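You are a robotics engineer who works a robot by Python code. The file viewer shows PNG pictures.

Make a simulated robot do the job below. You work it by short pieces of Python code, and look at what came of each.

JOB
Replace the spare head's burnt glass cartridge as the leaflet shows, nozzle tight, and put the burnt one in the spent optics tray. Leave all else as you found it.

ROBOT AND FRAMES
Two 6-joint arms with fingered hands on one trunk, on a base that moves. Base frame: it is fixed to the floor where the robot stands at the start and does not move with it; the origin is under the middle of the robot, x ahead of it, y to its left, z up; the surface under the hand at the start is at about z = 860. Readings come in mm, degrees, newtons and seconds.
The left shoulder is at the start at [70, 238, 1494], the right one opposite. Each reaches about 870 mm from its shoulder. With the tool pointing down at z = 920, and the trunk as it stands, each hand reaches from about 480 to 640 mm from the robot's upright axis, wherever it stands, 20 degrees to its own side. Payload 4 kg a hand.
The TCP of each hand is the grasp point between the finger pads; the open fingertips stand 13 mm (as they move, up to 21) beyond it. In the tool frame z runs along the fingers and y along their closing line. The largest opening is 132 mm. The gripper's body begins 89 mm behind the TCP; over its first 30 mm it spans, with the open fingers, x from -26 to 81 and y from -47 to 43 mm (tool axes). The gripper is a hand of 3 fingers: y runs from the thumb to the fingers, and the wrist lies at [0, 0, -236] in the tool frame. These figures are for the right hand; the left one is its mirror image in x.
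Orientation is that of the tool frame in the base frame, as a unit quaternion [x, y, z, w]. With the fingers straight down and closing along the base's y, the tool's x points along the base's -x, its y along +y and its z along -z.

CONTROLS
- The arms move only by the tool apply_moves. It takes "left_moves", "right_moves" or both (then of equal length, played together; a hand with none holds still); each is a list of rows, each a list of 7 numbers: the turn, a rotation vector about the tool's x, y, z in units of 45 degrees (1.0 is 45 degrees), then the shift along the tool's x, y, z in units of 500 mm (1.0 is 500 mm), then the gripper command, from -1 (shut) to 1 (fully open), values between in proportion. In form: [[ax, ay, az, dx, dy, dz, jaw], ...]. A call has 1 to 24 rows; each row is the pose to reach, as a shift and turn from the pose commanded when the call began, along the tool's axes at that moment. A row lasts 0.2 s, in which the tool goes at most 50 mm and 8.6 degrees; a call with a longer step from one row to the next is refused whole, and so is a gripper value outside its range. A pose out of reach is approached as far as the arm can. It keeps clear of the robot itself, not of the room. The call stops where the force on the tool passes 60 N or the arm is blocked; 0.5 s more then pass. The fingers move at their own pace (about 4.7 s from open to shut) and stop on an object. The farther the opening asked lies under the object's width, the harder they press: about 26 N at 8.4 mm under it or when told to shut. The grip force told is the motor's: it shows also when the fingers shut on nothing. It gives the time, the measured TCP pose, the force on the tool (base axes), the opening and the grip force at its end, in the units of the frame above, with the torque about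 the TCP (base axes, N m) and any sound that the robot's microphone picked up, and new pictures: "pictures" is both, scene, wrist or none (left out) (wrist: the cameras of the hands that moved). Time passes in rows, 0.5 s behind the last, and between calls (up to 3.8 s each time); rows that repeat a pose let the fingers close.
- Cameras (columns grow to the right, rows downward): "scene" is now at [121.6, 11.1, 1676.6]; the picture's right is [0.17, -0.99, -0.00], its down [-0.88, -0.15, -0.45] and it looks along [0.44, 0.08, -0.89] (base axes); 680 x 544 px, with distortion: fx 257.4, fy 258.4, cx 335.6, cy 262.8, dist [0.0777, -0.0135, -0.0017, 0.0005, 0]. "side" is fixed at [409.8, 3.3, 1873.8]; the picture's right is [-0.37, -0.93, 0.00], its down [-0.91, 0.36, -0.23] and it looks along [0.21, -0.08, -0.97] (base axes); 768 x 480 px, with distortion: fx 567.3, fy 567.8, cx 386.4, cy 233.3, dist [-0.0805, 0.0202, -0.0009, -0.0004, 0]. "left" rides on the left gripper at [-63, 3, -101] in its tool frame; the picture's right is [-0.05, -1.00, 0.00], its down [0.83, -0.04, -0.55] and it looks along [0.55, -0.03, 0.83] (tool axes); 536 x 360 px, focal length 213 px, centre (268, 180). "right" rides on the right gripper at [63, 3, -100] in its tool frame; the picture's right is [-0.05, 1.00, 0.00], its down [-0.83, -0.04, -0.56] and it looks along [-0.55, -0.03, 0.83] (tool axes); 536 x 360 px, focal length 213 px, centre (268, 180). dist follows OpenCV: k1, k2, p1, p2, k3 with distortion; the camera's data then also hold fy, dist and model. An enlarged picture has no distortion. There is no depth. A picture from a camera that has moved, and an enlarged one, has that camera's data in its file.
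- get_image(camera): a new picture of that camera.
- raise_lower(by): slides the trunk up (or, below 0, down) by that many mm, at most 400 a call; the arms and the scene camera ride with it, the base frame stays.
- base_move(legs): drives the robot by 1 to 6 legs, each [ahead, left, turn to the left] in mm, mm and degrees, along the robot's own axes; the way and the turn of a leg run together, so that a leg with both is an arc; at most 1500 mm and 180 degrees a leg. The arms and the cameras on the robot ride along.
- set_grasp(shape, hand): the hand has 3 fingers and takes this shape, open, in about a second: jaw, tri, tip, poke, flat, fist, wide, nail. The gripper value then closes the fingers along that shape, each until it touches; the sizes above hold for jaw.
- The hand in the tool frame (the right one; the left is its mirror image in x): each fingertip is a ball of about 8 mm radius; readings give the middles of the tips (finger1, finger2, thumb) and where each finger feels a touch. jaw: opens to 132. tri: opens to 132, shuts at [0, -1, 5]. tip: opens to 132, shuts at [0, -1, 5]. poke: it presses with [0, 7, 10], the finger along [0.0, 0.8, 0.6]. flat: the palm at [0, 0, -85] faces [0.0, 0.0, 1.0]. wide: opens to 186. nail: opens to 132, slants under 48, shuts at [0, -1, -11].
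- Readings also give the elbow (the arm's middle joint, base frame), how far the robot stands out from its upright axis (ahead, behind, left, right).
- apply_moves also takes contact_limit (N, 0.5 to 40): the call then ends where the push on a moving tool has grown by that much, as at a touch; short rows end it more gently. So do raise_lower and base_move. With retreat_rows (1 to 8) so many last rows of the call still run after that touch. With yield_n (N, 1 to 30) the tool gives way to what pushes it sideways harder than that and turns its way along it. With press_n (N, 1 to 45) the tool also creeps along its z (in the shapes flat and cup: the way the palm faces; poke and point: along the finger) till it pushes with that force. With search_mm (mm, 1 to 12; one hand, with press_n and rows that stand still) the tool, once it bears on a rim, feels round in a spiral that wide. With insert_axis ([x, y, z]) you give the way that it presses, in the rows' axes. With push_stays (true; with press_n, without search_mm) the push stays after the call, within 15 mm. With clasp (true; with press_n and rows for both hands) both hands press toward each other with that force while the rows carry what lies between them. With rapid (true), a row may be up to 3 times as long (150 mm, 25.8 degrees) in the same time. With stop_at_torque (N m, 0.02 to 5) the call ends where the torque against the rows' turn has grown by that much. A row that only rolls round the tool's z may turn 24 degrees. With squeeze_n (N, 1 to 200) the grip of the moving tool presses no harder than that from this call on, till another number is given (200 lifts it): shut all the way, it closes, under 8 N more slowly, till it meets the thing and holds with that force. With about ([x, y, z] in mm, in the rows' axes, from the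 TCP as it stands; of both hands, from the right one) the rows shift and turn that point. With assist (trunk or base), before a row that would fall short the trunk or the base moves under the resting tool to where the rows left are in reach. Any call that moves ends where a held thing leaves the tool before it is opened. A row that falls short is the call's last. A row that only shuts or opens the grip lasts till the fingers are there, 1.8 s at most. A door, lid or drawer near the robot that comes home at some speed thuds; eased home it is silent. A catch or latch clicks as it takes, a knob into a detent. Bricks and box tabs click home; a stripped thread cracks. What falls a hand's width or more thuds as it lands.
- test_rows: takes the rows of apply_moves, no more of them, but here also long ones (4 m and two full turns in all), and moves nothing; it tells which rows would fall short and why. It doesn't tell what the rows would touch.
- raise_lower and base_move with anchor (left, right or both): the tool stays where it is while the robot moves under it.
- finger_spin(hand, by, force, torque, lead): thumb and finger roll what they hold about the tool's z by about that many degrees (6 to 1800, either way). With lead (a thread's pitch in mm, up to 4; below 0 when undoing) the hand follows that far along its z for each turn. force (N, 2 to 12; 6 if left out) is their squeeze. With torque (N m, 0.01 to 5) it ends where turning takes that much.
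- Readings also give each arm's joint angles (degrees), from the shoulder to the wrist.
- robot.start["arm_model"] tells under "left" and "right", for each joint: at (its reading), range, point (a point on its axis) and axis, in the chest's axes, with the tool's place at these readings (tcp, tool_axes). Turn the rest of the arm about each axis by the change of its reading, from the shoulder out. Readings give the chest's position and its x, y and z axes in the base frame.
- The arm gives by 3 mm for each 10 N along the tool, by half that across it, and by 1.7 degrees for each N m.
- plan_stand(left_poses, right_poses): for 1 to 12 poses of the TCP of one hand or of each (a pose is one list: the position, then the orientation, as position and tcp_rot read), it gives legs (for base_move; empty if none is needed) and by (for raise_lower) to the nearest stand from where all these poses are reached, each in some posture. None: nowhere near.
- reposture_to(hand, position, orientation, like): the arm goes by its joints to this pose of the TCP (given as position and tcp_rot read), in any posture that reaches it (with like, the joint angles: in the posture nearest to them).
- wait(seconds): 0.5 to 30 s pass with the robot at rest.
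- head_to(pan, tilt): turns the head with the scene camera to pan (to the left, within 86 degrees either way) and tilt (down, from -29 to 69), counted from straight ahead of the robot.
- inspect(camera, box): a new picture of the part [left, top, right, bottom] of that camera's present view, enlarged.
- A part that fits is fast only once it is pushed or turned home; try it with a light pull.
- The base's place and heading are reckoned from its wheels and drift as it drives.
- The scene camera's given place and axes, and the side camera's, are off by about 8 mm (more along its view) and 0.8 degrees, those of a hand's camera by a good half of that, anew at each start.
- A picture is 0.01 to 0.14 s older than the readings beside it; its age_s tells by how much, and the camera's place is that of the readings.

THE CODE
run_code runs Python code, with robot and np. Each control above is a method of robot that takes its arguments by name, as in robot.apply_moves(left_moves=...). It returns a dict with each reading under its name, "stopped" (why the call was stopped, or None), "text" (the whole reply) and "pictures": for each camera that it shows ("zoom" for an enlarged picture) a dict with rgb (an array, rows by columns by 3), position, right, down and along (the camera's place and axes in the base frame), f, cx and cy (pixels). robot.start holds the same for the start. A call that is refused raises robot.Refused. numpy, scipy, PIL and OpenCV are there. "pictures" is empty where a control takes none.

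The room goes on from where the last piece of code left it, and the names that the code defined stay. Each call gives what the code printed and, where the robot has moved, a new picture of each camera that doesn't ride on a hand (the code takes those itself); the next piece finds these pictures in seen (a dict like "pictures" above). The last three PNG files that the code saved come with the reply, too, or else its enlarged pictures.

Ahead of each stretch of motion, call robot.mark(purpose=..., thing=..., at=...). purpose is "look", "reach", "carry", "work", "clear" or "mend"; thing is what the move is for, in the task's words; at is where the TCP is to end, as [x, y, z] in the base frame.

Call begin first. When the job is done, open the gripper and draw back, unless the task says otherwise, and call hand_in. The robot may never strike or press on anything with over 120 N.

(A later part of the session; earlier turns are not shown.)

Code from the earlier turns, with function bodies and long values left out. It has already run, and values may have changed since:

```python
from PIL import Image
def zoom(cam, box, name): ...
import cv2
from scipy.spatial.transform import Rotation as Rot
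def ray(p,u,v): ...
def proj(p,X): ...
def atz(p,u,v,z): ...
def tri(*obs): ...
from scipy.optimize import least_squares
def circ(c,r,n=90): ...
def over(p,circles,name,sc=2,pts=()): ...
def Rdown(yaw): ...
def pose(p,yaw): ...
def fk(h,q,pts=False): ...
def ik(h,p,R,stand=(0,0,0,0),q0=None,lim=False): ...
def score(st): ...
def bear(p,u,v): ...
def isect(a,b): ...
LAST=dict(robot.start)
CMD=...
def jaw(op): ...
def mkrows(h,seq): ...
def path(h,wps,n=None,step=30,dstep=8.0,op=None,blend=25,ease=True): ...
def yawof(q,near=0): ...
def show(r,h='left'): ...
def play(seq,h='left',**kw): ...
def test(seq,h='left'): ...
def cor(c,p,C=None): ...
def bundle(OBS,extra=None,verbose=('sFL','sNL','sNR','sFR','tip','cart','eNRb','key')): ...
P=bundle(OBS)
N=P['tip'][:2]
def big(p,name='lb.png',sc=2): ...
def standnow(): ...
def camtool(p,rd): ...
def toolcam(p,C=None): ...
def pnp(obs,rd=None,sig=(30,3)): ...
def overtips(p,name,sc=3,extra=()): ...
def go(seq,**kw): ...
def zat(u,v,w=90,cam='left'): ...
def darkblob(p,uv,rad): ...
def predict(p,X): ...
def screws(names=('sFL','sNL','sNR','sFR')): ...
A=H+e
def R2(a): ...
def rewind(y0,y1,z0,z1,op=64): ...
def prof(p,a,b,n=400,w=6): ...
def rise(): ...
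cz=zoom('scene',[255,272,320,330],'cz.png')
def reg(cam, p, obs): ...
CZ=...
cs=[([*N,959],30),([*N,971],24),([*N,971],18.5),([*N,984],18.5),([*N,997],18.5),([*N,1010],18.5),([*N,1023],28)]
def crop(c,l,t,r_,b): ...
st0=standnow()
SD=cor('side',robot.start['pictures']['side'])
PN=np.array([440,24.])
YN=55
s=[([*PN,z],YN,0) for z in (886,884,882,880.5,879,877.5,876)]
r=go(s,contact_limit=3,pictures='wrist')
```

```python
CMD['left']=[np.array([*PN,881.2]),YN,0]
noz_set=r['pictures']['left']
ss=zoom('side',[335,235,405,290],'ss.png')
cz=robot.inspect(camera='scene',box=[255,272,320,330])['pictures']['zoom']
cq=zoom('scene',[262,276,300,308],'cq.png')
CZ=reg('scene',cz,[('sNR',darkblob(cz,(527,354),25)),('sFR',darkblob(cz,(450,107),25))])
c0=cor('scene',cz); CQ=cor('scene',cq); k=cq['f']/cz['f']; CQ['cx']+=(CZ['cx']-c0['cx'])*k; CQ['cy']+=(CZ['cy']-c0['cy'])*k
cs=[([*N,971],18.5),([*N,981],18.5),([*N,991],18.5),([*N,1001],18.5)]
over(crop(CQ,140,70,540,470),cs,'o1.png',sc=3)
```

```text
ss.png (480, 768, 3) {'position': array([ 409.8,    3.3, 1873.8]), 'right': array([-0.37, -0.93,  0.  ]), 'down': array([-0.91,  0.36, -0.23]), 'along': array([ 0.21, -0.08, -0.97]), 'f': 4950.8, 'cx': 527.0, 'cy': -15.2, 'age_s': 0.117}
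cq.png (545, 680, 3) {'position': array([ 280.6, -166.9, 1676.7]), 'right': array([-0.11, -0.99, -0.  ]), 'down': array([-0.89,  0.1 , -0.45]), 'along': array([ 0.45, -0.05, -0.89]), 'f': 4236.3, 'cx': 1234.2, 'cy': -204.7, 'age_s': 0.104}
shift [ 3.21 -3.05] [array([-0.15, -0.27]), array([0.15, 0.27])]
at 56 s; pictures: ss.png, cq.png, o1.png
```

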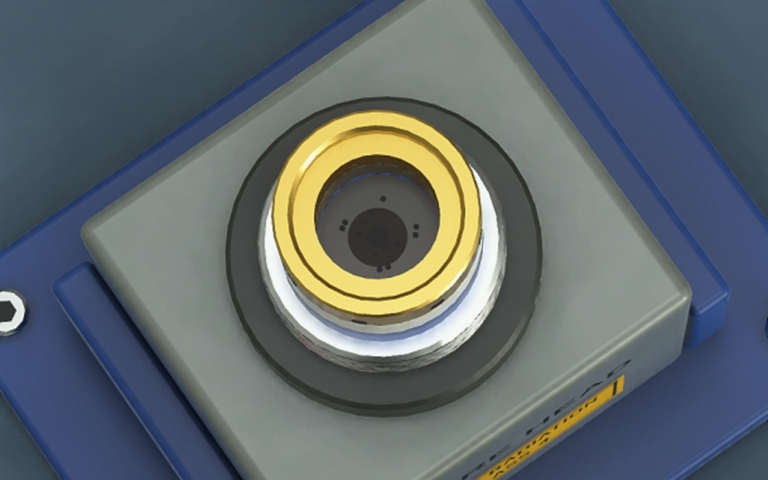

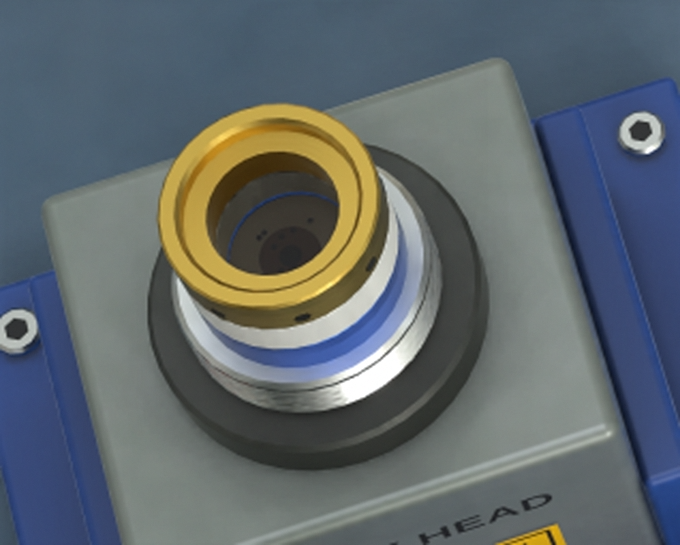

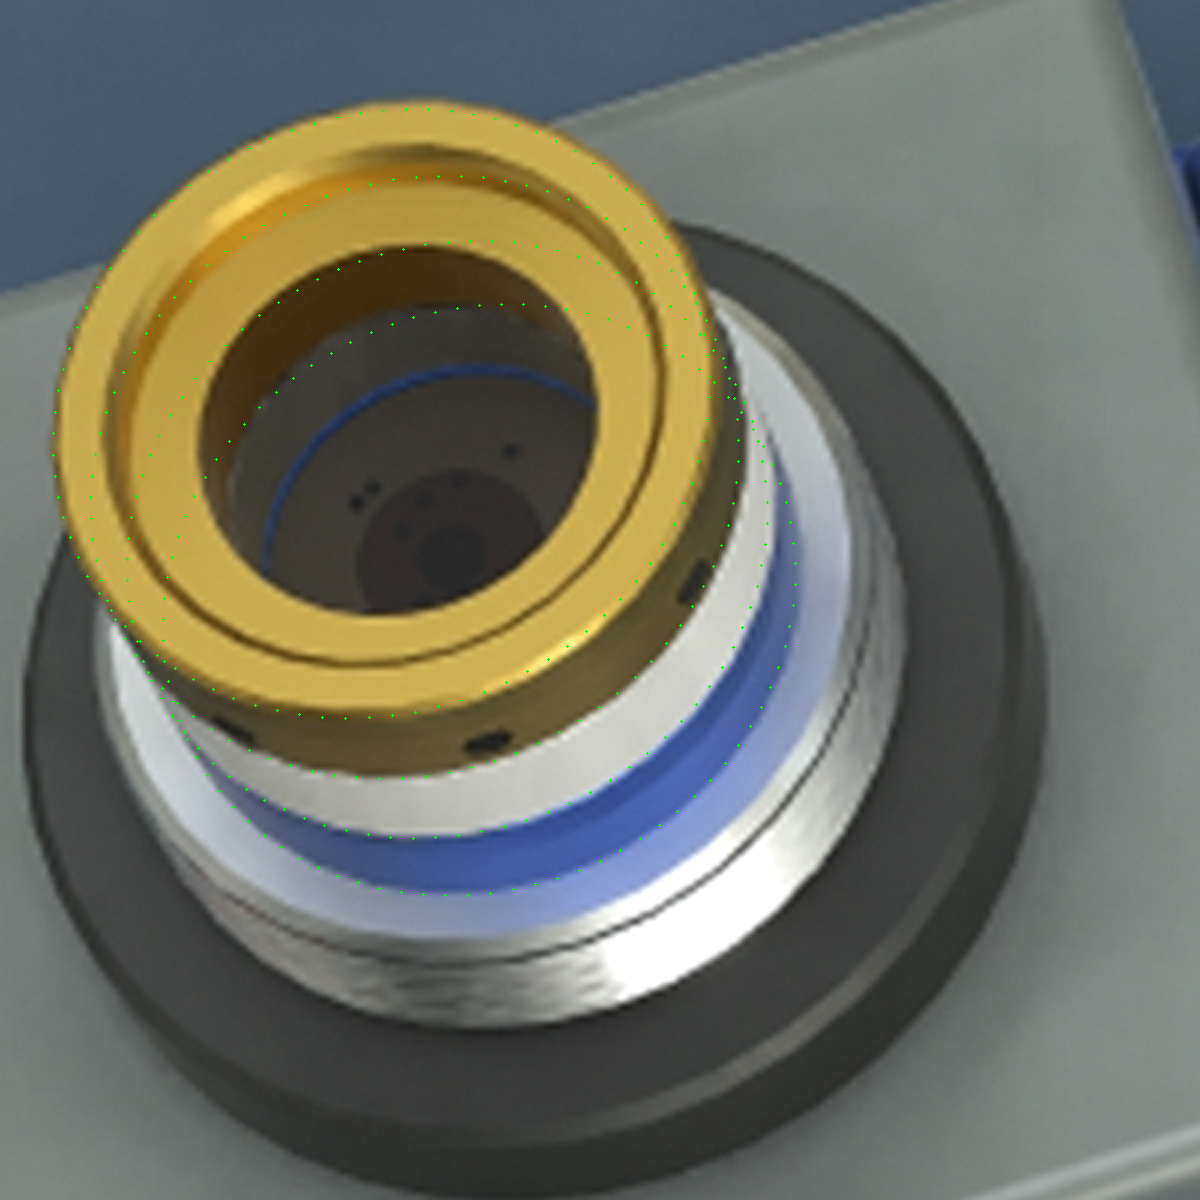

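```python
robot.mark(purpose='clear',thing='nozzle',at=[440,24,960])
r=play([(CMD['left'][0],YN,66)],pictures='wrist'); noz_rel=r['pictures']['left']; noz_rel_rd=dict(LAST)
B=A+[-0.6,0.5]; YR=35
robot.mark(purpose='reach',thing='brass ring',at=[float(B[0]),float(B[1]),1000])
s=path('left',[([*PN,1030],48),([*B,1026],YR),([*B,1000.5],YR)],step=28,blend=[50,18])
s=[(p,y,66 if p[2]<930 else 50) for p,y,o in s]
print([np.round(a[0]) for a in s])
r=go(s,pictures='wrist'); lg=r['pictures']['left']; big(lg)
g1=zoom('left',[165,100,365,234],'g1.png')
cq=zoom('scene',[255,272,305,312],'cq.png')
```

```text
t 56.9 stop None | pos [440.3, 23.1, 881.2] cmd [440.   24.  881.2] yaw 55.3 (55.0) tilt [ 0.06 -0.36]
   F [0.3, 0.2, -0.2] M [0.0, 0.02, 0.03] open 65.4 grip 0.0 q [-33.9, 0.4, 0.0, 112.1, 0.7, -78.1, 161.0]
   tips [[-12.1, 40.7, 5.4], [12.1, 40.8, 5.1], [-0.8, -42.5, 3.8]] {'left_mean force': [-0.32, -0.27, -0.18], "left joints allow a turn about the tool's z of": [330.0, -10.0]}
[array([440.,  24., 890.]), array([440.,  24., 907.]), array([440.,  24., 933.]), array([440.,  24., 959.]), array([440.,  24., 985.]), array([ 446.,   21., 1010.]), array([ 464.,   13., 1026.]), array([ 488.,    2., 1028.]), array([ 511.,   -9., 1028.]), array([ 535.,  -20., 1027.]), array([ 558.,  -31., 1024.]), array([ 564.,  -33., 1009.]), array([ 564.,  -33., 1000.])]
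t 59.9 stop None | pos [562.6, -32.0, 1001.9] cmd [ 563.67  -33.17 1000.5 ] yaw 35.0 (35.0) tilt [-0.04 -0.25]
   F [-0.4, 0.5, -0.5] M [-0.02, 0.02, 0.0] open 49.3 grip 0.1 q [-10.5, -5.5, 0.0, 117.4, -5.4, -106.7, 138.3]
   tips [[-12.4, 32.6, 5.4], [12.0, 33.3, 6.1], [-0.2, -34.1, 4.1]] {"left joints allow a turn about the tool's z of": [310.0, -30.0]}
g1.png (360, 536, 3) {'position': array([ 611.8,    6.5, 1102. ]), 'right': array([ 0.62, -0.79,  0.  ]), 'down': array([-0.66, -0.51,  0.56]), 'along': array([-0.44, -0.34, -0.83]), 'f': 572.0, 'cx': 276.0, 'cy': 214.8, 'age_s': 0.111}
cq.png (545, 680, 3) {'position': array([ 280.4, -167. , 1676.8]), 'right': array([-0.11, -0.99, -0.  ]), 'down': array([-0.89,  0.1 , -0.45]), 'along': array([ 0.45, -0.05, -0.89]), 'f': 3530.2, 'cx': 1097.9, 'cy': -125.2, 'age_s': 0.132}
at 60 s; pictures: scene, side, lb.png, g1.png, cq.png
```

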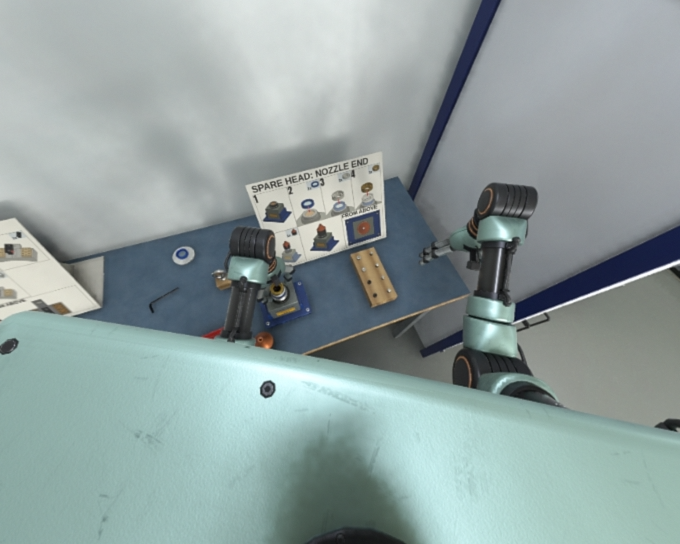

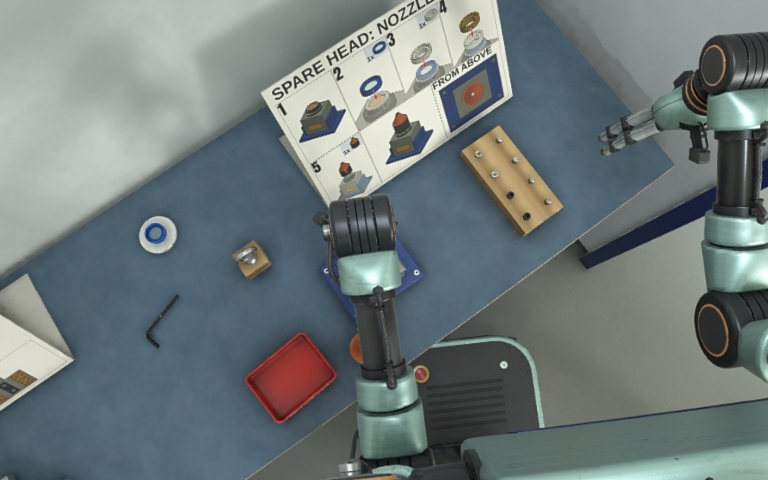

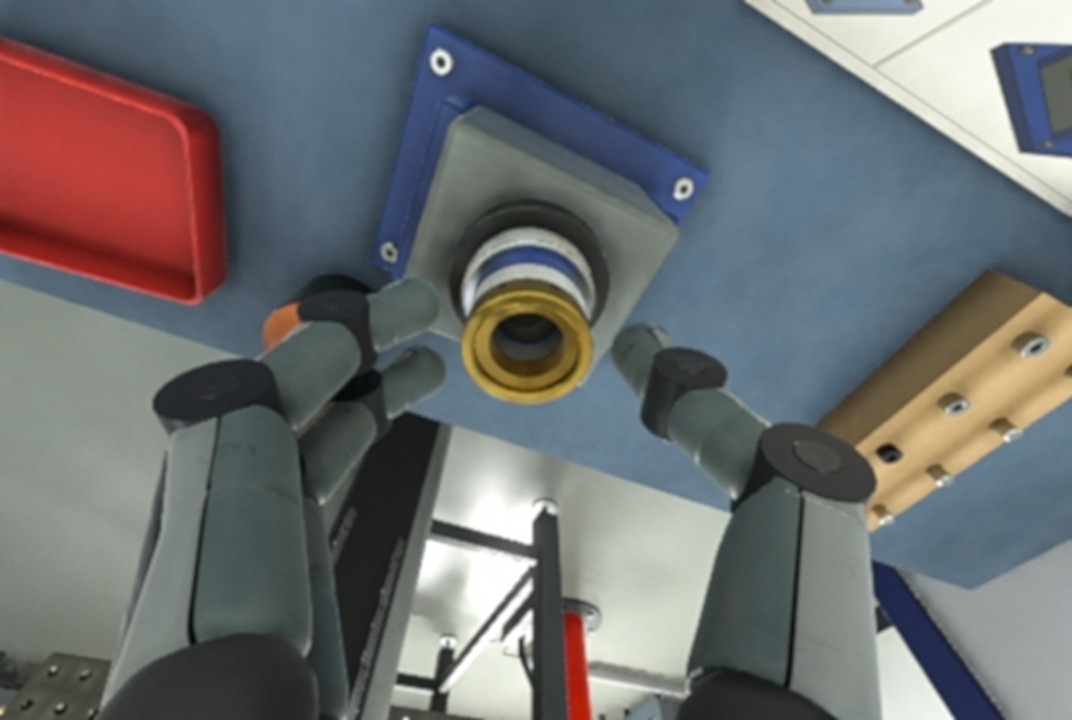

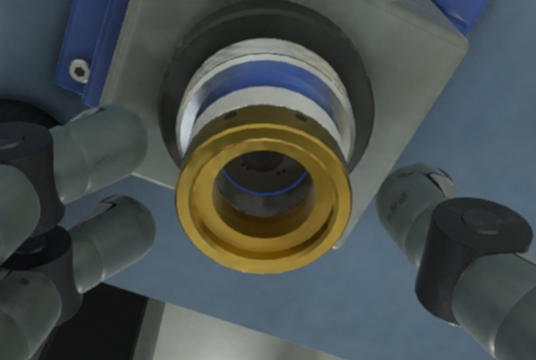

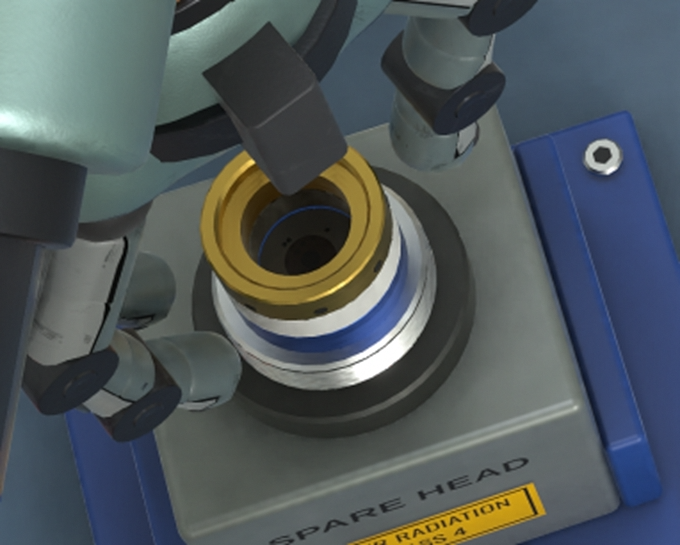

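```python
o_g=screws(('sFL','sNL','sFR'))
def fitcirc(cam,uv,r,c0,fixz=None):
    def f(x):
        z=x[2] if fixz is None else fixz
        return [np.linalg.norm(atz(cam,u,v,z)[:2]-x[:2])-(r if fixz is None else x[2]) for u,v in uv]
    s=least_squares(f,np.array(c0,float) if fixz is None else np.array([c0[0],c0[1],r],float)); return s.x,np.abs(s.fun).max()
def pnpc(obs,circs,rd=None,sig=(30,.5)):
    rd=rd or LAST
    p0=np.array(rd['left_position'],float);R0=Rot.from_quat(rd['left_tcp_rot'])
    def f(x):
        R=Rot.from_rotvec(np.radians(x[3:]))*R0; r=list(x[:3]/sig[0])+list(x[3:]/sig[1])
        for p,n,u,v in obs: r+=list(proj(worldcam(p,p0+x[:3],R),P[n])-[u,v])
        for p,c,rad,uv in circs:
            w=worldcam(p,p0+x[:3],R); k=p['f']/np.linalg.norm(w['position']-c)
            r+=[k*(np.linalg.norm(atz(w,u,v,c[2])[:2]-c[:2])-rad) for u,v in uv]
        return r
    s=least_squares(f,np.zeros(6)); R=Rot.from_rotvec(np.radians(s.x[3:]))*R0
    print('pnp tcp',p0+s.x[:3],'minus reading',s.x,'tilt',np.degrees(R.apply([0,0,1])[:2]),'res',s.fun[6:].round(1))
    return p0+s.x[:3],R
def worldcam(p,t,R):
    c=toolcam(p); c['position']=t+R.apply(c['position'])
    for k in('right','down','along'): c[k]=R.apply(c[k])
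    return c
pg,Rg=pnpc(o_g,[(g1,np.array([*N,1000.5]),18.5,[(175,198),(353,200),(262,274)]),(g1,np.array([*N,991]),18.5,[(266,104.5)]),(g1,np.array([*N,981]),18.5,[(266,86)])])
print('stack top in tool',Rg.inv().apply(np.array([*N,1001])-pg))
G1=worldcam(g1,pg,Rg); CQ=reg('scene',cq,[('sFR',darkblob(cq,(603,156),30))])
for nm,a,b in (('thumb',(414,203),(434,128)),('f2',(121,229),(201,369))):
    X,e_=tri((G1,*a),(CQ,*b)); print(nm,X,e_,Rg.inv().apply(X-pg))
def balls(cam,Xs,rad,name,sc=2,circles=()):
    im=cv2.resize(cam['rgb'],None,fx=sc,fy=sc,interpolation=cv2.INTER_CUBIC).copy()
    for T in Xs:
        d=np.array(T)-cam['position'];d/=np.linalg.norm(d);a=np.cross(d,[0,0,1]);a/=np.linalg.norm(a);b=np.cross(d,a)
        for t in np.linspace(0,6.28,50):
            q=(proj(cam,np.array(T)+rad*(a*np.cos(t)+b*np.sin(t)))+.5)*sc-.5; cv2.circle(im,(int(q[0]),int(q[1])),1,(255,255,0),-1)
    for c,rr in circles:
        for q in (proj(cam,circ(c,rr))+.5)*sc-.5: cv2.circle(im,(int(round(q[0])),int(round(q[1]))),1,(0,255,0),-1)
    Image.fromarray(im).save(name)
TT=[pg+Rg.apply(np.array(t)+[1.5,0,-2.5]) for t in ([-12,33,5.3],[12,33,5.3],[0,-34,4])]
balls(G1,TT,8,'o1.png',circles=cs);balls(CQ,TT,8,'o2.png',circles=cs)
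```

```text
[('sFL', 252.3, 185.7), ('sNL', 253.9, 186.4), ('sFR', 255.5, 189.7)]
pnp tcp [ 563.59  -29.4  1000.43] minus reading [ 0.99  2.6  -1.47 -0.12  0.11  0.14] tilt [-0.14 -0.37] res [-0.8 -0.8 -1.2  1.4  2.1  0.9  1.9  2.   3.3  1.1  1.7]
stack top in tool [ 1.34 -0.44 -0.56]
shift [ 3.83 -3.13] [array([0., 0.])]
thumb [581.79 -58.74 995.98] [0.6, 0.6] [  1.99 -34.45   4.59]
f2 [534.16 -11.1  994.91] [0.3, 0.3] [13.49 31.93  5.47]
at 60 s; pictures: o1.png, o2.png
```

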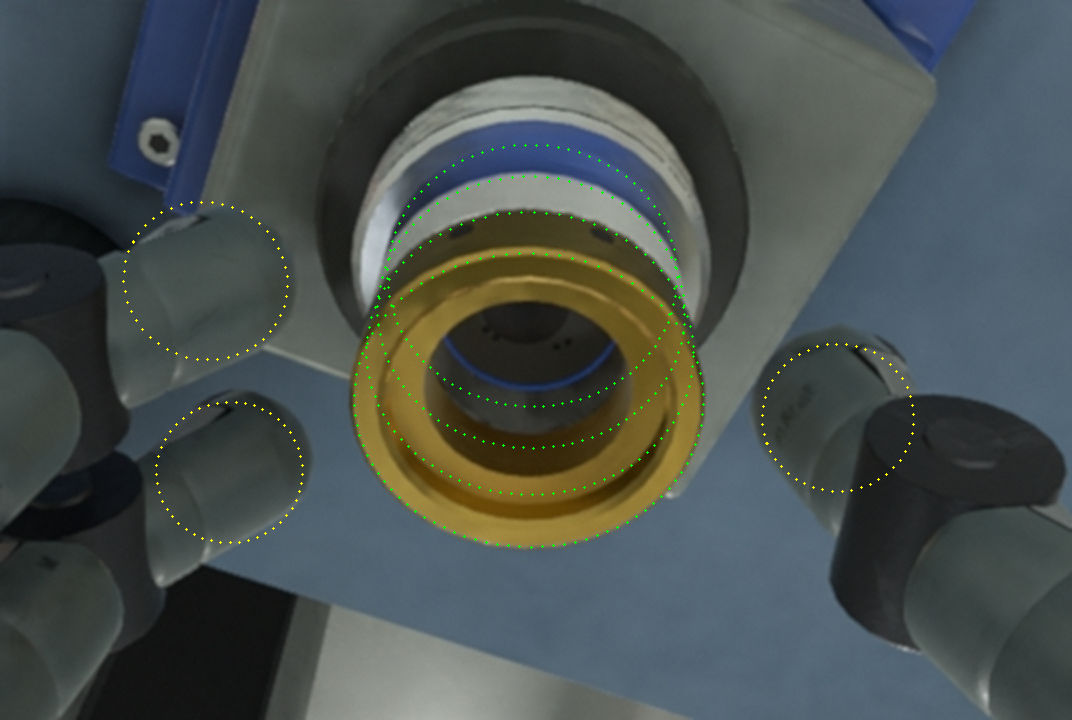

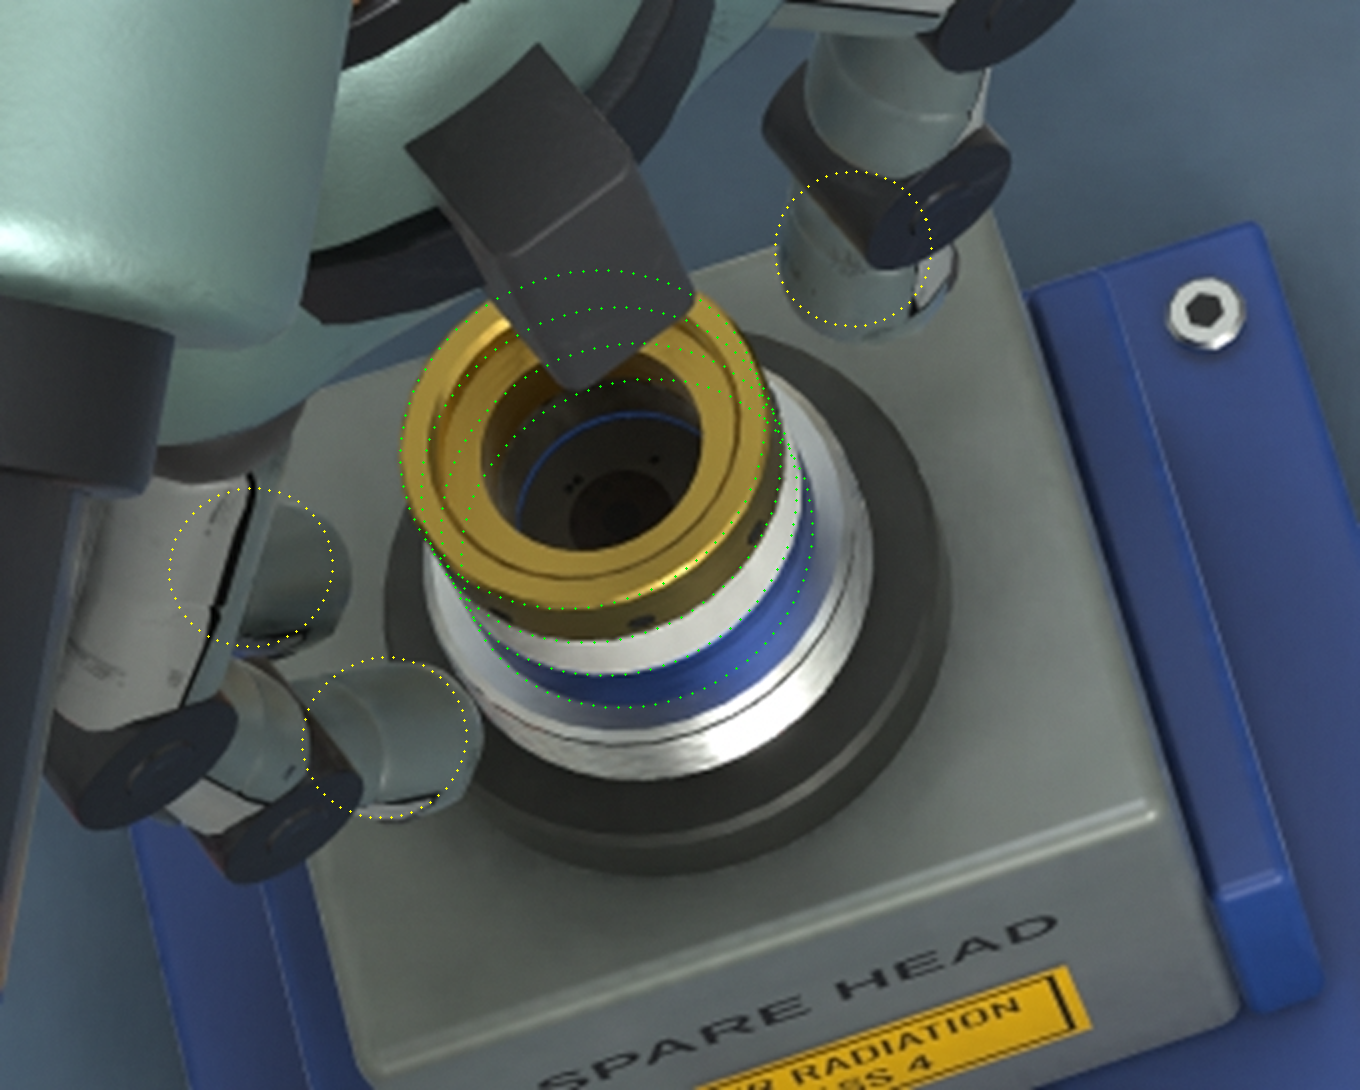

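```python
ZB=1001.5
r=play([([*B,ZB],YR,50),([*B,ZB],YR,0)],squeeze_n=10)
gb0=zoom('left',[165,100,365,234],'g1.png')
if r['left_finger_force']>5:
    robot.mark(purpose='carry',thing='brass ring',at=[556,200,876])
    r=go([([*B,ZB+d],YR,0) for d in (2,5,10,16,20)])
    gb1=zoom('left',[165,100,365,234],'g2.png')
    cq=zoom('scene',[255,272,305,312],'cq.png')
```

```text
t 61.5 stop None | pos [563.5, -32.5, 1001.1] cmd [ 563.67  -33.17 1001.5 ] yaw 35.0 (35.0) tilt [ 0.1  -0.33]
   F [0.4, 0.1, -0.2] M [-0.01, 0.0, -0.01] open 30.8 grip 10.0 q [-10.5, -5.3, 0.0, 117.6, -5.3, -106.8, 138.4]
   tips [[-12.3, 23.8, 5.3], [12.3, 22.3, 4.5], [0.0, -23.3, 4.2]] {'left_touch': [[-8.4, 17.6, 4.8], [9.3, 15.4, 4.8], [-1.3, -18.6, 3.0]], "left joints allow a turn about the tool's z of": [310.0, -30.0]}
g1.png (360, 536, 3) {'position': array([ 612.4,    7.3, 1103. ]), 'right': array([ 0.62, -0.79,  0.  ]), 'down': array([-0.66, -0.51,  0.56]), 'along': array([-0.44, -0.35, -0.83]), 'f': 572.0, 'cx': 276.0, 'cy': 214.8, 'age_s': 0.116}
t 62.8 stop None | pos [562.3, -32.7, 1020.8] cmd [ 563.67  -33.17 1021.5 ] yaw 35.0 (35.0) tilt [ 0.18 -0.18]
   F [0.0, 0.0, -0.5] M [0.01, -0.01, -0.03] open 30.7 grip 9.9 q [-9.7, -5.8, 0.0, 120.5, -5.8, -110.3, 137.8]
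   tips [[-12.3, 23.8, 5.3], [12.3, 22.3, 4.5], [0.0, -23.3, 4.2]] {'left_touch': [[-8.7, 18.3, 4.3], [8.2, 15.7, 4.7], [-0.7, -17.9, 3.9]], "left joints allow a turn about the tool's z of": [310.0, -30.0]}
g2.png (360, 536, 3) {'position': array([ 611.6,    7.3, 1121.3]), 'right': array([ 0.62, -0.79,  0.01]), 'down': array([-0.66, -0.51,  0.56]), 'along': array([-0.43, -0.35, -0.83]), 'f': 572.0, 'cx': 276.0, 'cy': 214.8, 'age_s': 0.119}
cq.png (545, 680, 3) {'position': array([ 281.2, -167.4, 1676.8]), 'right': array([-0.11, -0.99, -0.  ]), 'down': array([-0.89,  0.1 , -0.45]), 'along': array([ 0.45, -0.05, -0.89]), 'f': 3530.2, 'cx': 1097.9, 'cy': -125.2, 'age_s': 0.106}
at 63 s; pictures: scene, side, g1.png, g2.png, cq.png
```

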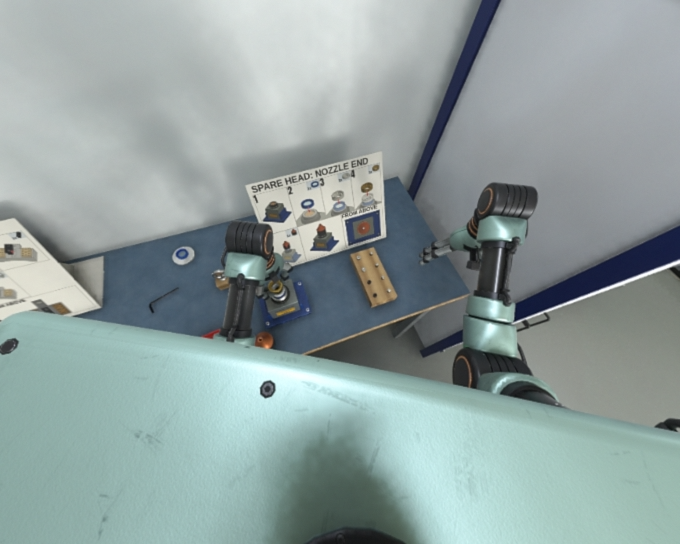

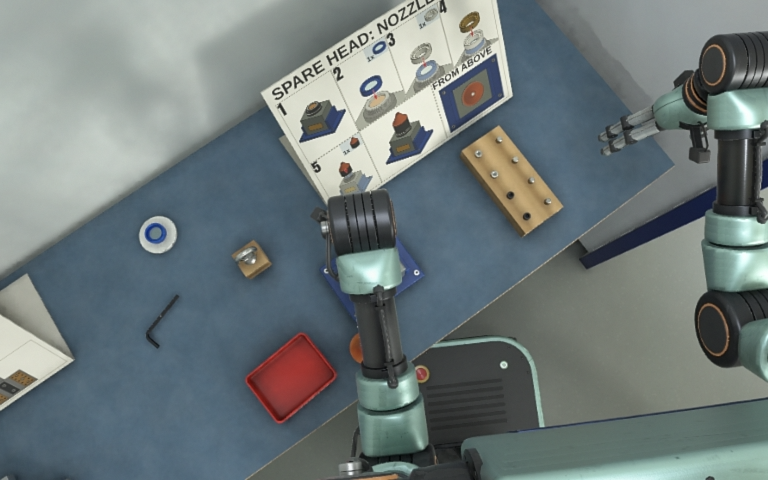

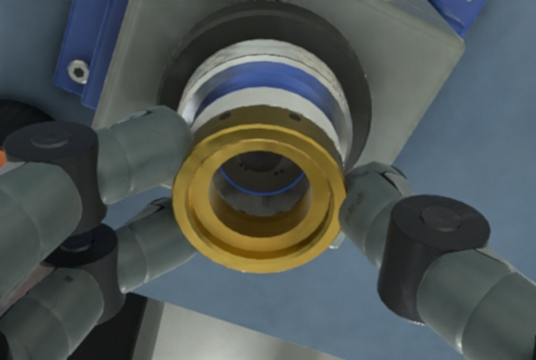

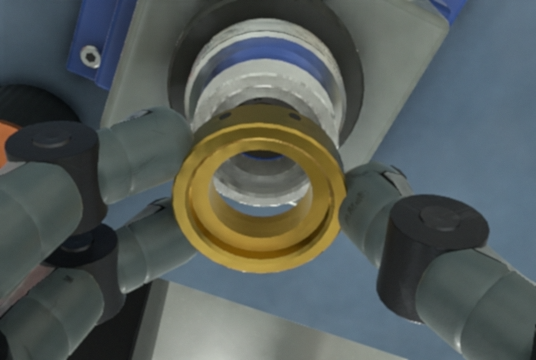

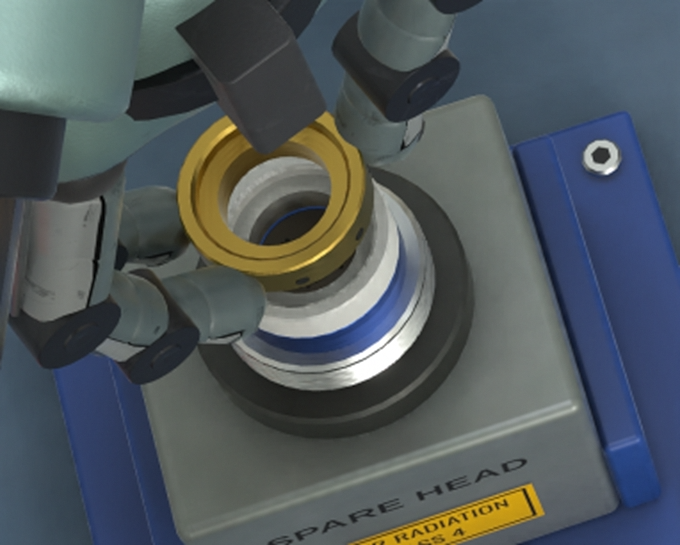

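```python
PB=np.array([556,200.]); PW=np.array([556,118.])
s=path('left',[([559,85,1012],YR),([*PB,915],YR),([*PB,881],YR)],step=28,blend=[50,25])
r=go(s)
s=[([*PB,z],YR,0) for z in (879,877.5,876,875,874,873,872)]
r=go(s,contact_limit=2.5,pictures='wrist'); big(r['pictures']['left'])
gb2=zoom('left',[165,100,365,234],'g2.png')
```

```text
t 65.8 stop None | pos [555.8, 200.9, 878.2] cmd [556. 200. 881.] yaw 35.0 (35.0) tilt [-0.01 -0.36]
   F [-0.4, 0.0, -1.2] M [0.0, -0.01, 0.01] open 30.7 grip 9.9 q [-23.9, 38.1, 0.0, 93.7, 37.4, -68.8, 143.2]
   tips [[-12.3, 23.8, 5.3], [12.3, 22.3, 4.5], [0.0, -23.3, 4.2]] {'left_touch': [[-8.0, 17.8, 4.3], [8.8, 15.6, 5.1], [-1.2, -18.1, 3.6]], "left joints allow a turn about the tool's z of": [310.0, -30.0]}
t 67.4 stop stopped in row 6 (left hand): the force on the tool changed by as much as was asked; the commanded pose now lies on the row's line, as far along as the tool got | pos [556.7, 201.9, 874.3] cmd [556. 200. 872.] yaw 35.0 (35.0) tilt [ 0.1  -0.33]
   F [0.1, 0.4, -0.1] M [0.02, -0.03, 0.01] open 30.7 grip 10.1 q [-23.3, 37.2, 0.0, 92.7, 36.8, -68.6, 142.5]
   tips [[-12.3, 23.8, 5.3], [12.3, 22.3, 4.5], [0.0, -23.3, 4.2]] {'left_touch': [[-9.4, 18.9, 6.8], [9.0, 16.3, 5.3], [-1.3, -17.8, 3.9]], "left joints allow a turn about the tool's z of": [310.0, -30.0], 'stopped in row 6 (left hand)': "the force on the tool changed by as much as was asked; the commanded pose now lies on the row's line, as far along as the tool got"}
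g2.png (360, 536, 3) {'position': array([606.6, 240.2, 974.8]), 'right': array([ 0.62, -0.79,  0.  ]), 'down': array([-0.66, -0.51,  0.56]), 'along': array([-0.44, -0.35, -0.83]), 'f': 572.0, 'cx': 276.0, 'cy': 214.8, 'age_s': 0.131}
at 67 s; pictures: scene, side, lb.png, g2.png
```

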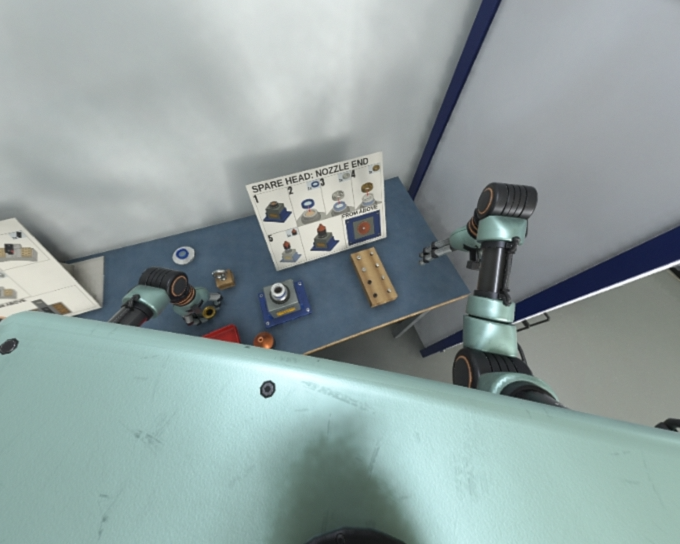

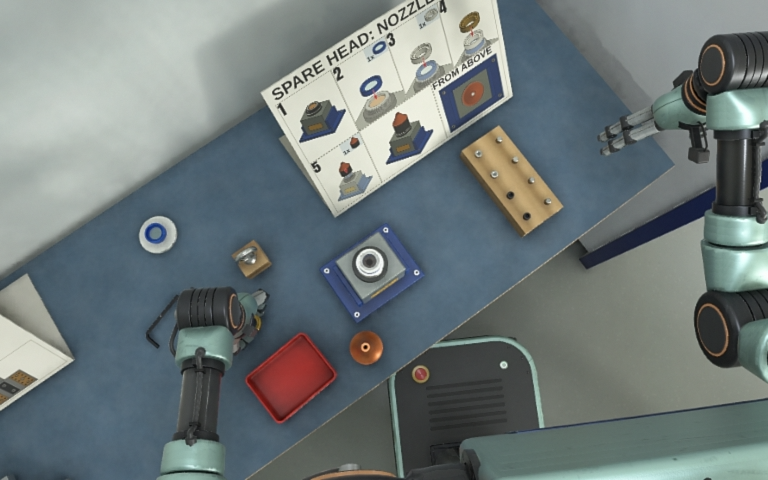

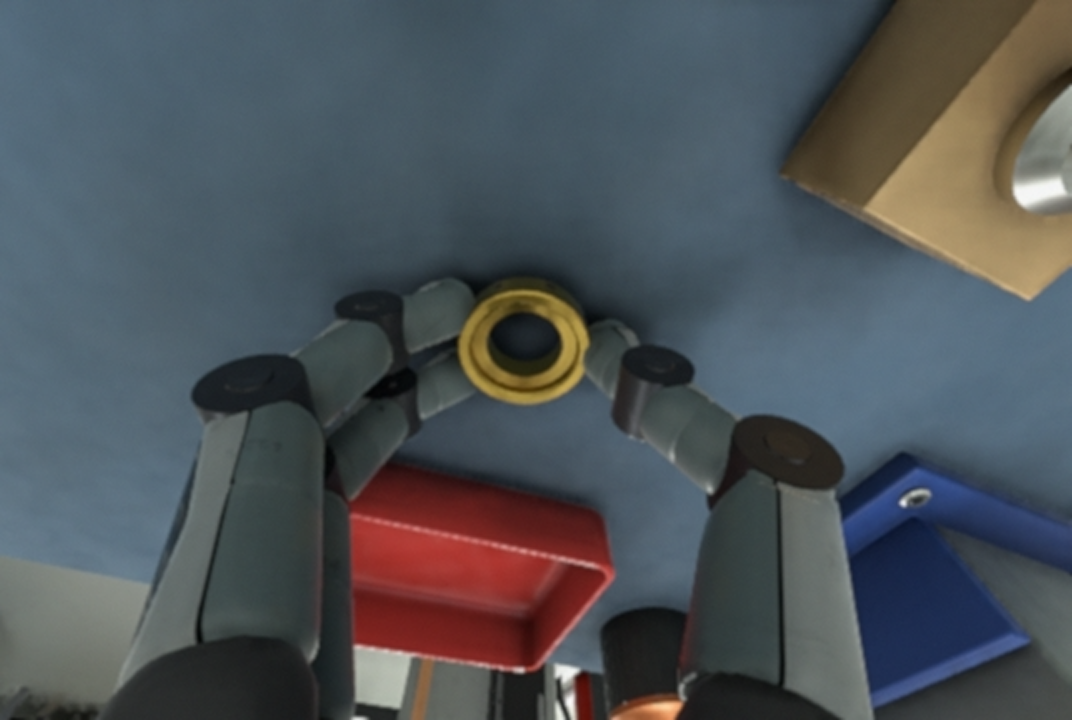

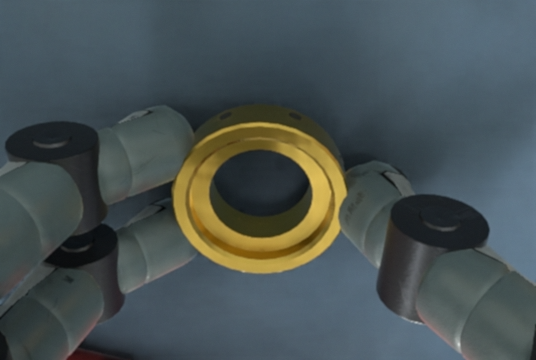

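```python
CMD['left']=[np.array([*PB,875.0]),YR,0]
robot.mark(purpose='clear',thing='brass ring',at=[556,200,905])
r=play([(CMD['left'][0],YR,48)])
gb3=zoom('left',[165,100,365,234],'g2.png'); brass_rd=dict(LAST)
robot.mark(purpose='reach',thing='white ring',at=[float(B[0]),float(B[1]),991.5])
s=path('left',[([*PB,915],YR),([559,85,1018],YR),([*B,1018],YR),([*B,991.5],YR)],step=28,blend=[22,45,16],op=48)
print([np.round(a[0]) for a in s])
r=go(s,pictures='wrist')
g1=zoom('left',[165,100,365,234],'g1.png')
def locate(names=('sFL','sNL','sFR')):
    return pnpc(screws(names),[],sig=(30,.15))
print('ref');pnpc(o_g,[],rd={'left_position':[562.6,-32.0,1001.9],'left_tcp_rot':LAST['left_tcp_rot']},sig=(30,.15))
pg,Rg=locate()
balls(worldcam(g1,pg,Rg),[],8,'g1.png',circles=cs[:3])
```

```text
t 68.9 stop None | pos [556.4, 202.3, 874.5] cmd [556. 200. 875.] yaw 35.0 (35.0) tilt [ 0.1  -0.33]
   F [-0.1, -0.2, 0.1] M [0.02, -0.03, 0.02] open 48.6 grip 0.2 q [-23.3, 37.3, 0.0, 92.7, 36.9, -68.6, 142.5]
   tips [[-11.6, 33.8, 4.8], [11.0, 32.2, 5.1], [0.1, -33.4, 4.0]] {'left_mean force': [-0.14, -0.12, 0.59], 'left_touch': [[-13.2, 34.4, 14.3], None, None], "left joints allow a turn about the tool's z of": [310.0, -30.0]}
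g2.png (360, 536, 3) {'position': array([606.3, 240.6, 975.1]), 'right': array([ 0.62, -0.79,  0.  ]), 'down': array([-0.66, -0.51,  0.56]), 'along': array([-0.44, -0.35, -0.83]), 'f': 572.0, 'cx': 276.0, 'cy': 214.8, 'age_s': 0.102}
[array([556., 200., 884.]), array([556., 199., 902.]), array([556., 187., 926.]), array([557., 167., 945.]), array([557., 147., 963.]), array([558., 126., 981.]), array([558., 105., 998.]), array([ 559.,   81., 1011.]), array([ 560.,   55., 1017.]), array([ 561.,   28., 1018.]), array([ 562.,    0., 1018.]), array([ 563.,  -27., 1016.]), array([ 564.,  -33., 1001.]), array([564., -33., 992.])]
t 72.2 stop None | pos [563.4, -31.1, 993.1] cmd [563.67 -33.17 991.5 ] yaw 35.0 (35.0) tilt [-0.04 -0.25]
   F [0.2, 0.0, -0.3] M [0.02, -0.01, 0.0] open 47.8 grip 0.0 q [-10.7, -5.2, 0.0, 116.1, -5.0, -105.0, 138.6]
   tips [[-11.7, 31.8, 4.5], [11.0, 32.2, 5.1], [0.1, -33.4, 4.0]] {"left joints allow a turn about the tool's z of": [310.0, -30.0]}
g1.png (360, 536, 3) {'position': array([ 612.9,    7.9, 1093.2]), 'right': array([ 0.62, -0.79,  0.  ]), 'down': array([-0.65, -0.51,  0.56]), 'along': array([-0.44, -0.35, -0.83]), 'f': 572.0, 'cx': 276.0, 'cy': 214.8, 'age_s': 0.127}
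ref
pnp tcp [ 563.48  -29.71 1001.39] minus reading [ 0.88  2.29 -0.51  0.01  0.01  0.1 ] tilt [-0.05 -0.24] res [-0.1  0.1  0.1  0.2  0.  -0.3]
[('sFL', 245.2, 189.1), ('sNL', 251.3, 187.4), ('sFR', 247.5, 189.9)]
pnp tcp [564.66 -29.43 993.17] minus reading [1.26 1.67 0.07 0.01 0.01 0.11] tilt [-0.05 -0.24] res [-0.1  0.1  0.   0.1  0.1 -0.3]
at 72 s; pictures: scene, side, g2.png, g1.png
```

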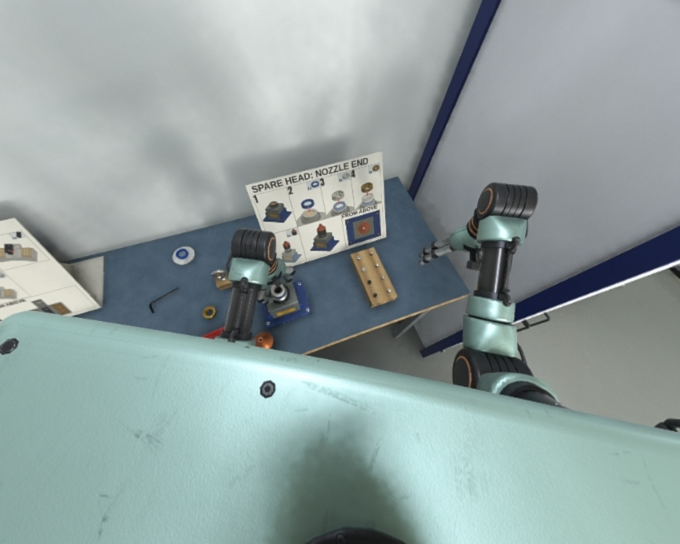

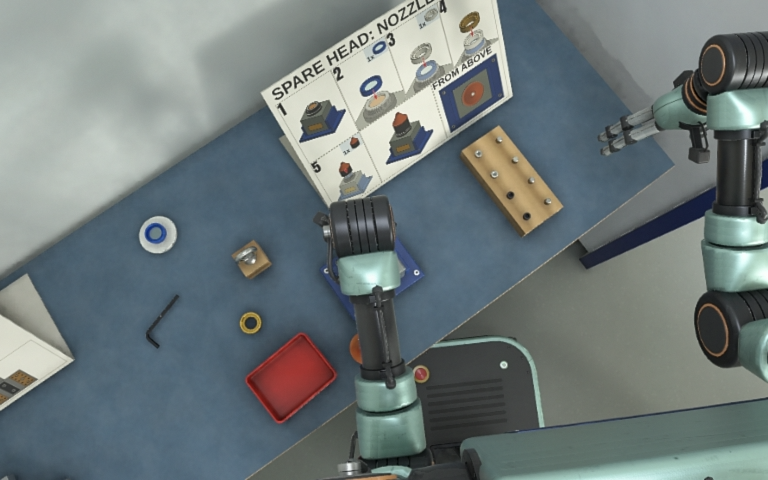

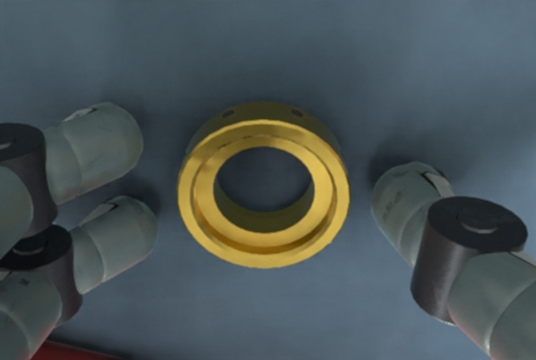

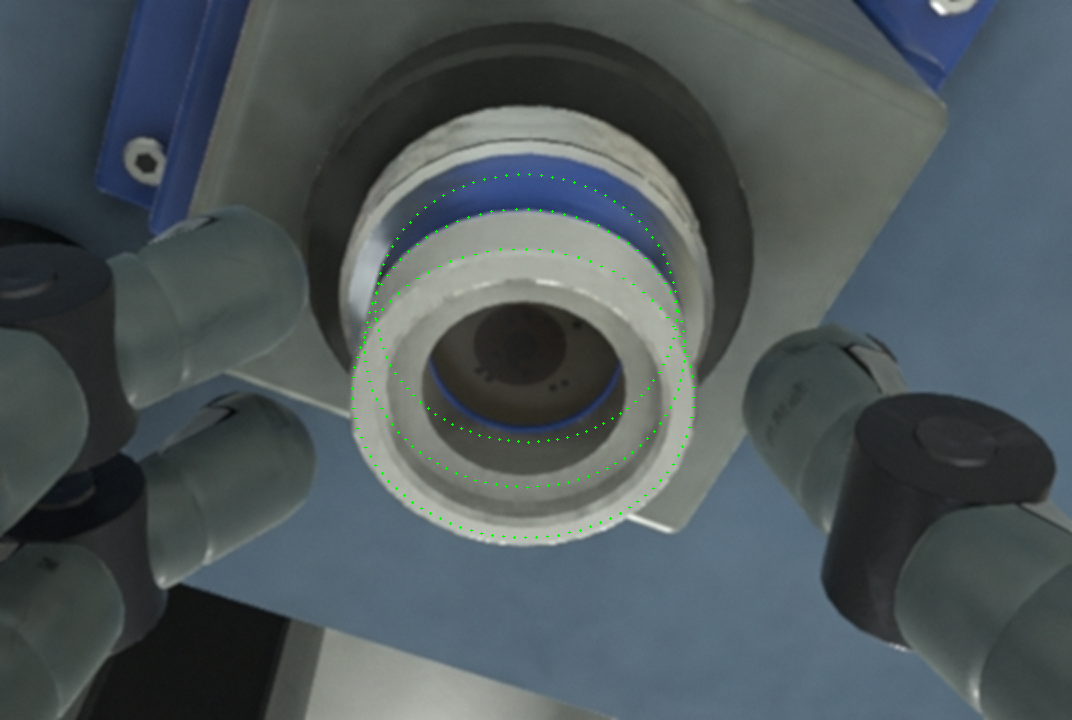

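```python
B2=B+[-0.9,-0.2]
r=play([([*B2,991.2],YR,48),([*B2,991.2],YR,0)],squeeze_n=10)
gw0=zoom('left',[165,100,365,234],'g1.png'); pw0=locate()
if r['left_finger_force']>5:
    robot.mark(purpose='carry',thing='white ring',at=[556,118,875])
    r=go([([*B2,991.2+d],YR,0) for d in (2,5,10,16,20)])
    gw1=zoom('left',[165,100,365,234],'g2.png')
```

```text
t 73.8 stop None | pos [562.9, -33.2, 992.6] cmd [562.77 -33.37 991.2 ] yaw 35.0 (35.0) tilt [ 0.18 -0.18]
   F [-0.4, 0.4, 0.1] M [-0.02, 0.02, 0.0] open 30.4 grip 7.6 q [-10.9, -5.4, 0.0, 116.3, -5.3, -105.0, 138.4]
   tips [[-12.3, 25.6, 4.3], [11.9, 22.9, 5.1], [-0.3, -22.6, 3.9]] {'left_touch': [[-7.9, 20.3, 5.1], [7.8, 17.4, 4.6], [-1.8, -15.9, 3.9]], "left joints allow a turn about the tool's z of": [310.0, -30.0]}
g1.png (360, 536, 3) {'position': array([ 611.8,    6.7, 1092.5]), 'right': array([ 0.62, -0.79,  0.  ]), 'down': array([-0.66, -0.51,  0.56]), 'along': array([-0.44, -0.34, -0.83]), 'f': 572.0, 'cx': 276.0, 'cy': 214.8, 'age_s': 0.131}
[('sFL', 252.8, 179.4), ('sNL', 258.5, 182.1), ('sFR', 253.8, 186.0)]
pnp tcp [563.17 -30.92 992.78] minus reading [0.27 2.28 0.18 0.02 0.03 0.13] tilt [ 0.15 -0.16] res [ 0.1  0.1 -0.1  0.3 -0.  -0.4]
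t 75.1 stop None | pos [562.3, -32.4, 1014.0] cmd [ 562.77  -33.37 1011.2 ] yaw 35.0 (35.0) tilt [ 0.18 -0.18]
   F [-1.1, -0.4, 0.0] M [0.01, -0.01, 0.02] open 29.7 grip 10.5 q [-10.1, -5.9, 0.0, 119.4, -5.9, -108.8, 137.9]
   tips [[-12.3, 23.8, 4.8], [12.7, 21.8, 4.6], [-0.3, -22.6, 3.9]] {'left_touch': [[-7.4, 20.3, 5.4], [9.1, 16.4, 5.1], [-1.1, -17.3, 3.4]], "left joints allow a turn about the tool's z of": [310.0, -30.0]}
g2.png (360, 536, 3) {'position': array([ 610.6,    6.7, 1112.9]), 'right': array([ 0.62, -0.79,  0.01]), 'down': array([-0.66, -0.51,  0.56]), 'along': array([-0.43, -0.35, -0.83]), 'f': 572.0, 'cx': 276.0, 'cy': 214.8, 'age_s': 0.118}
at 75 s; pictures: scene, side, g1.png, g2.png
```

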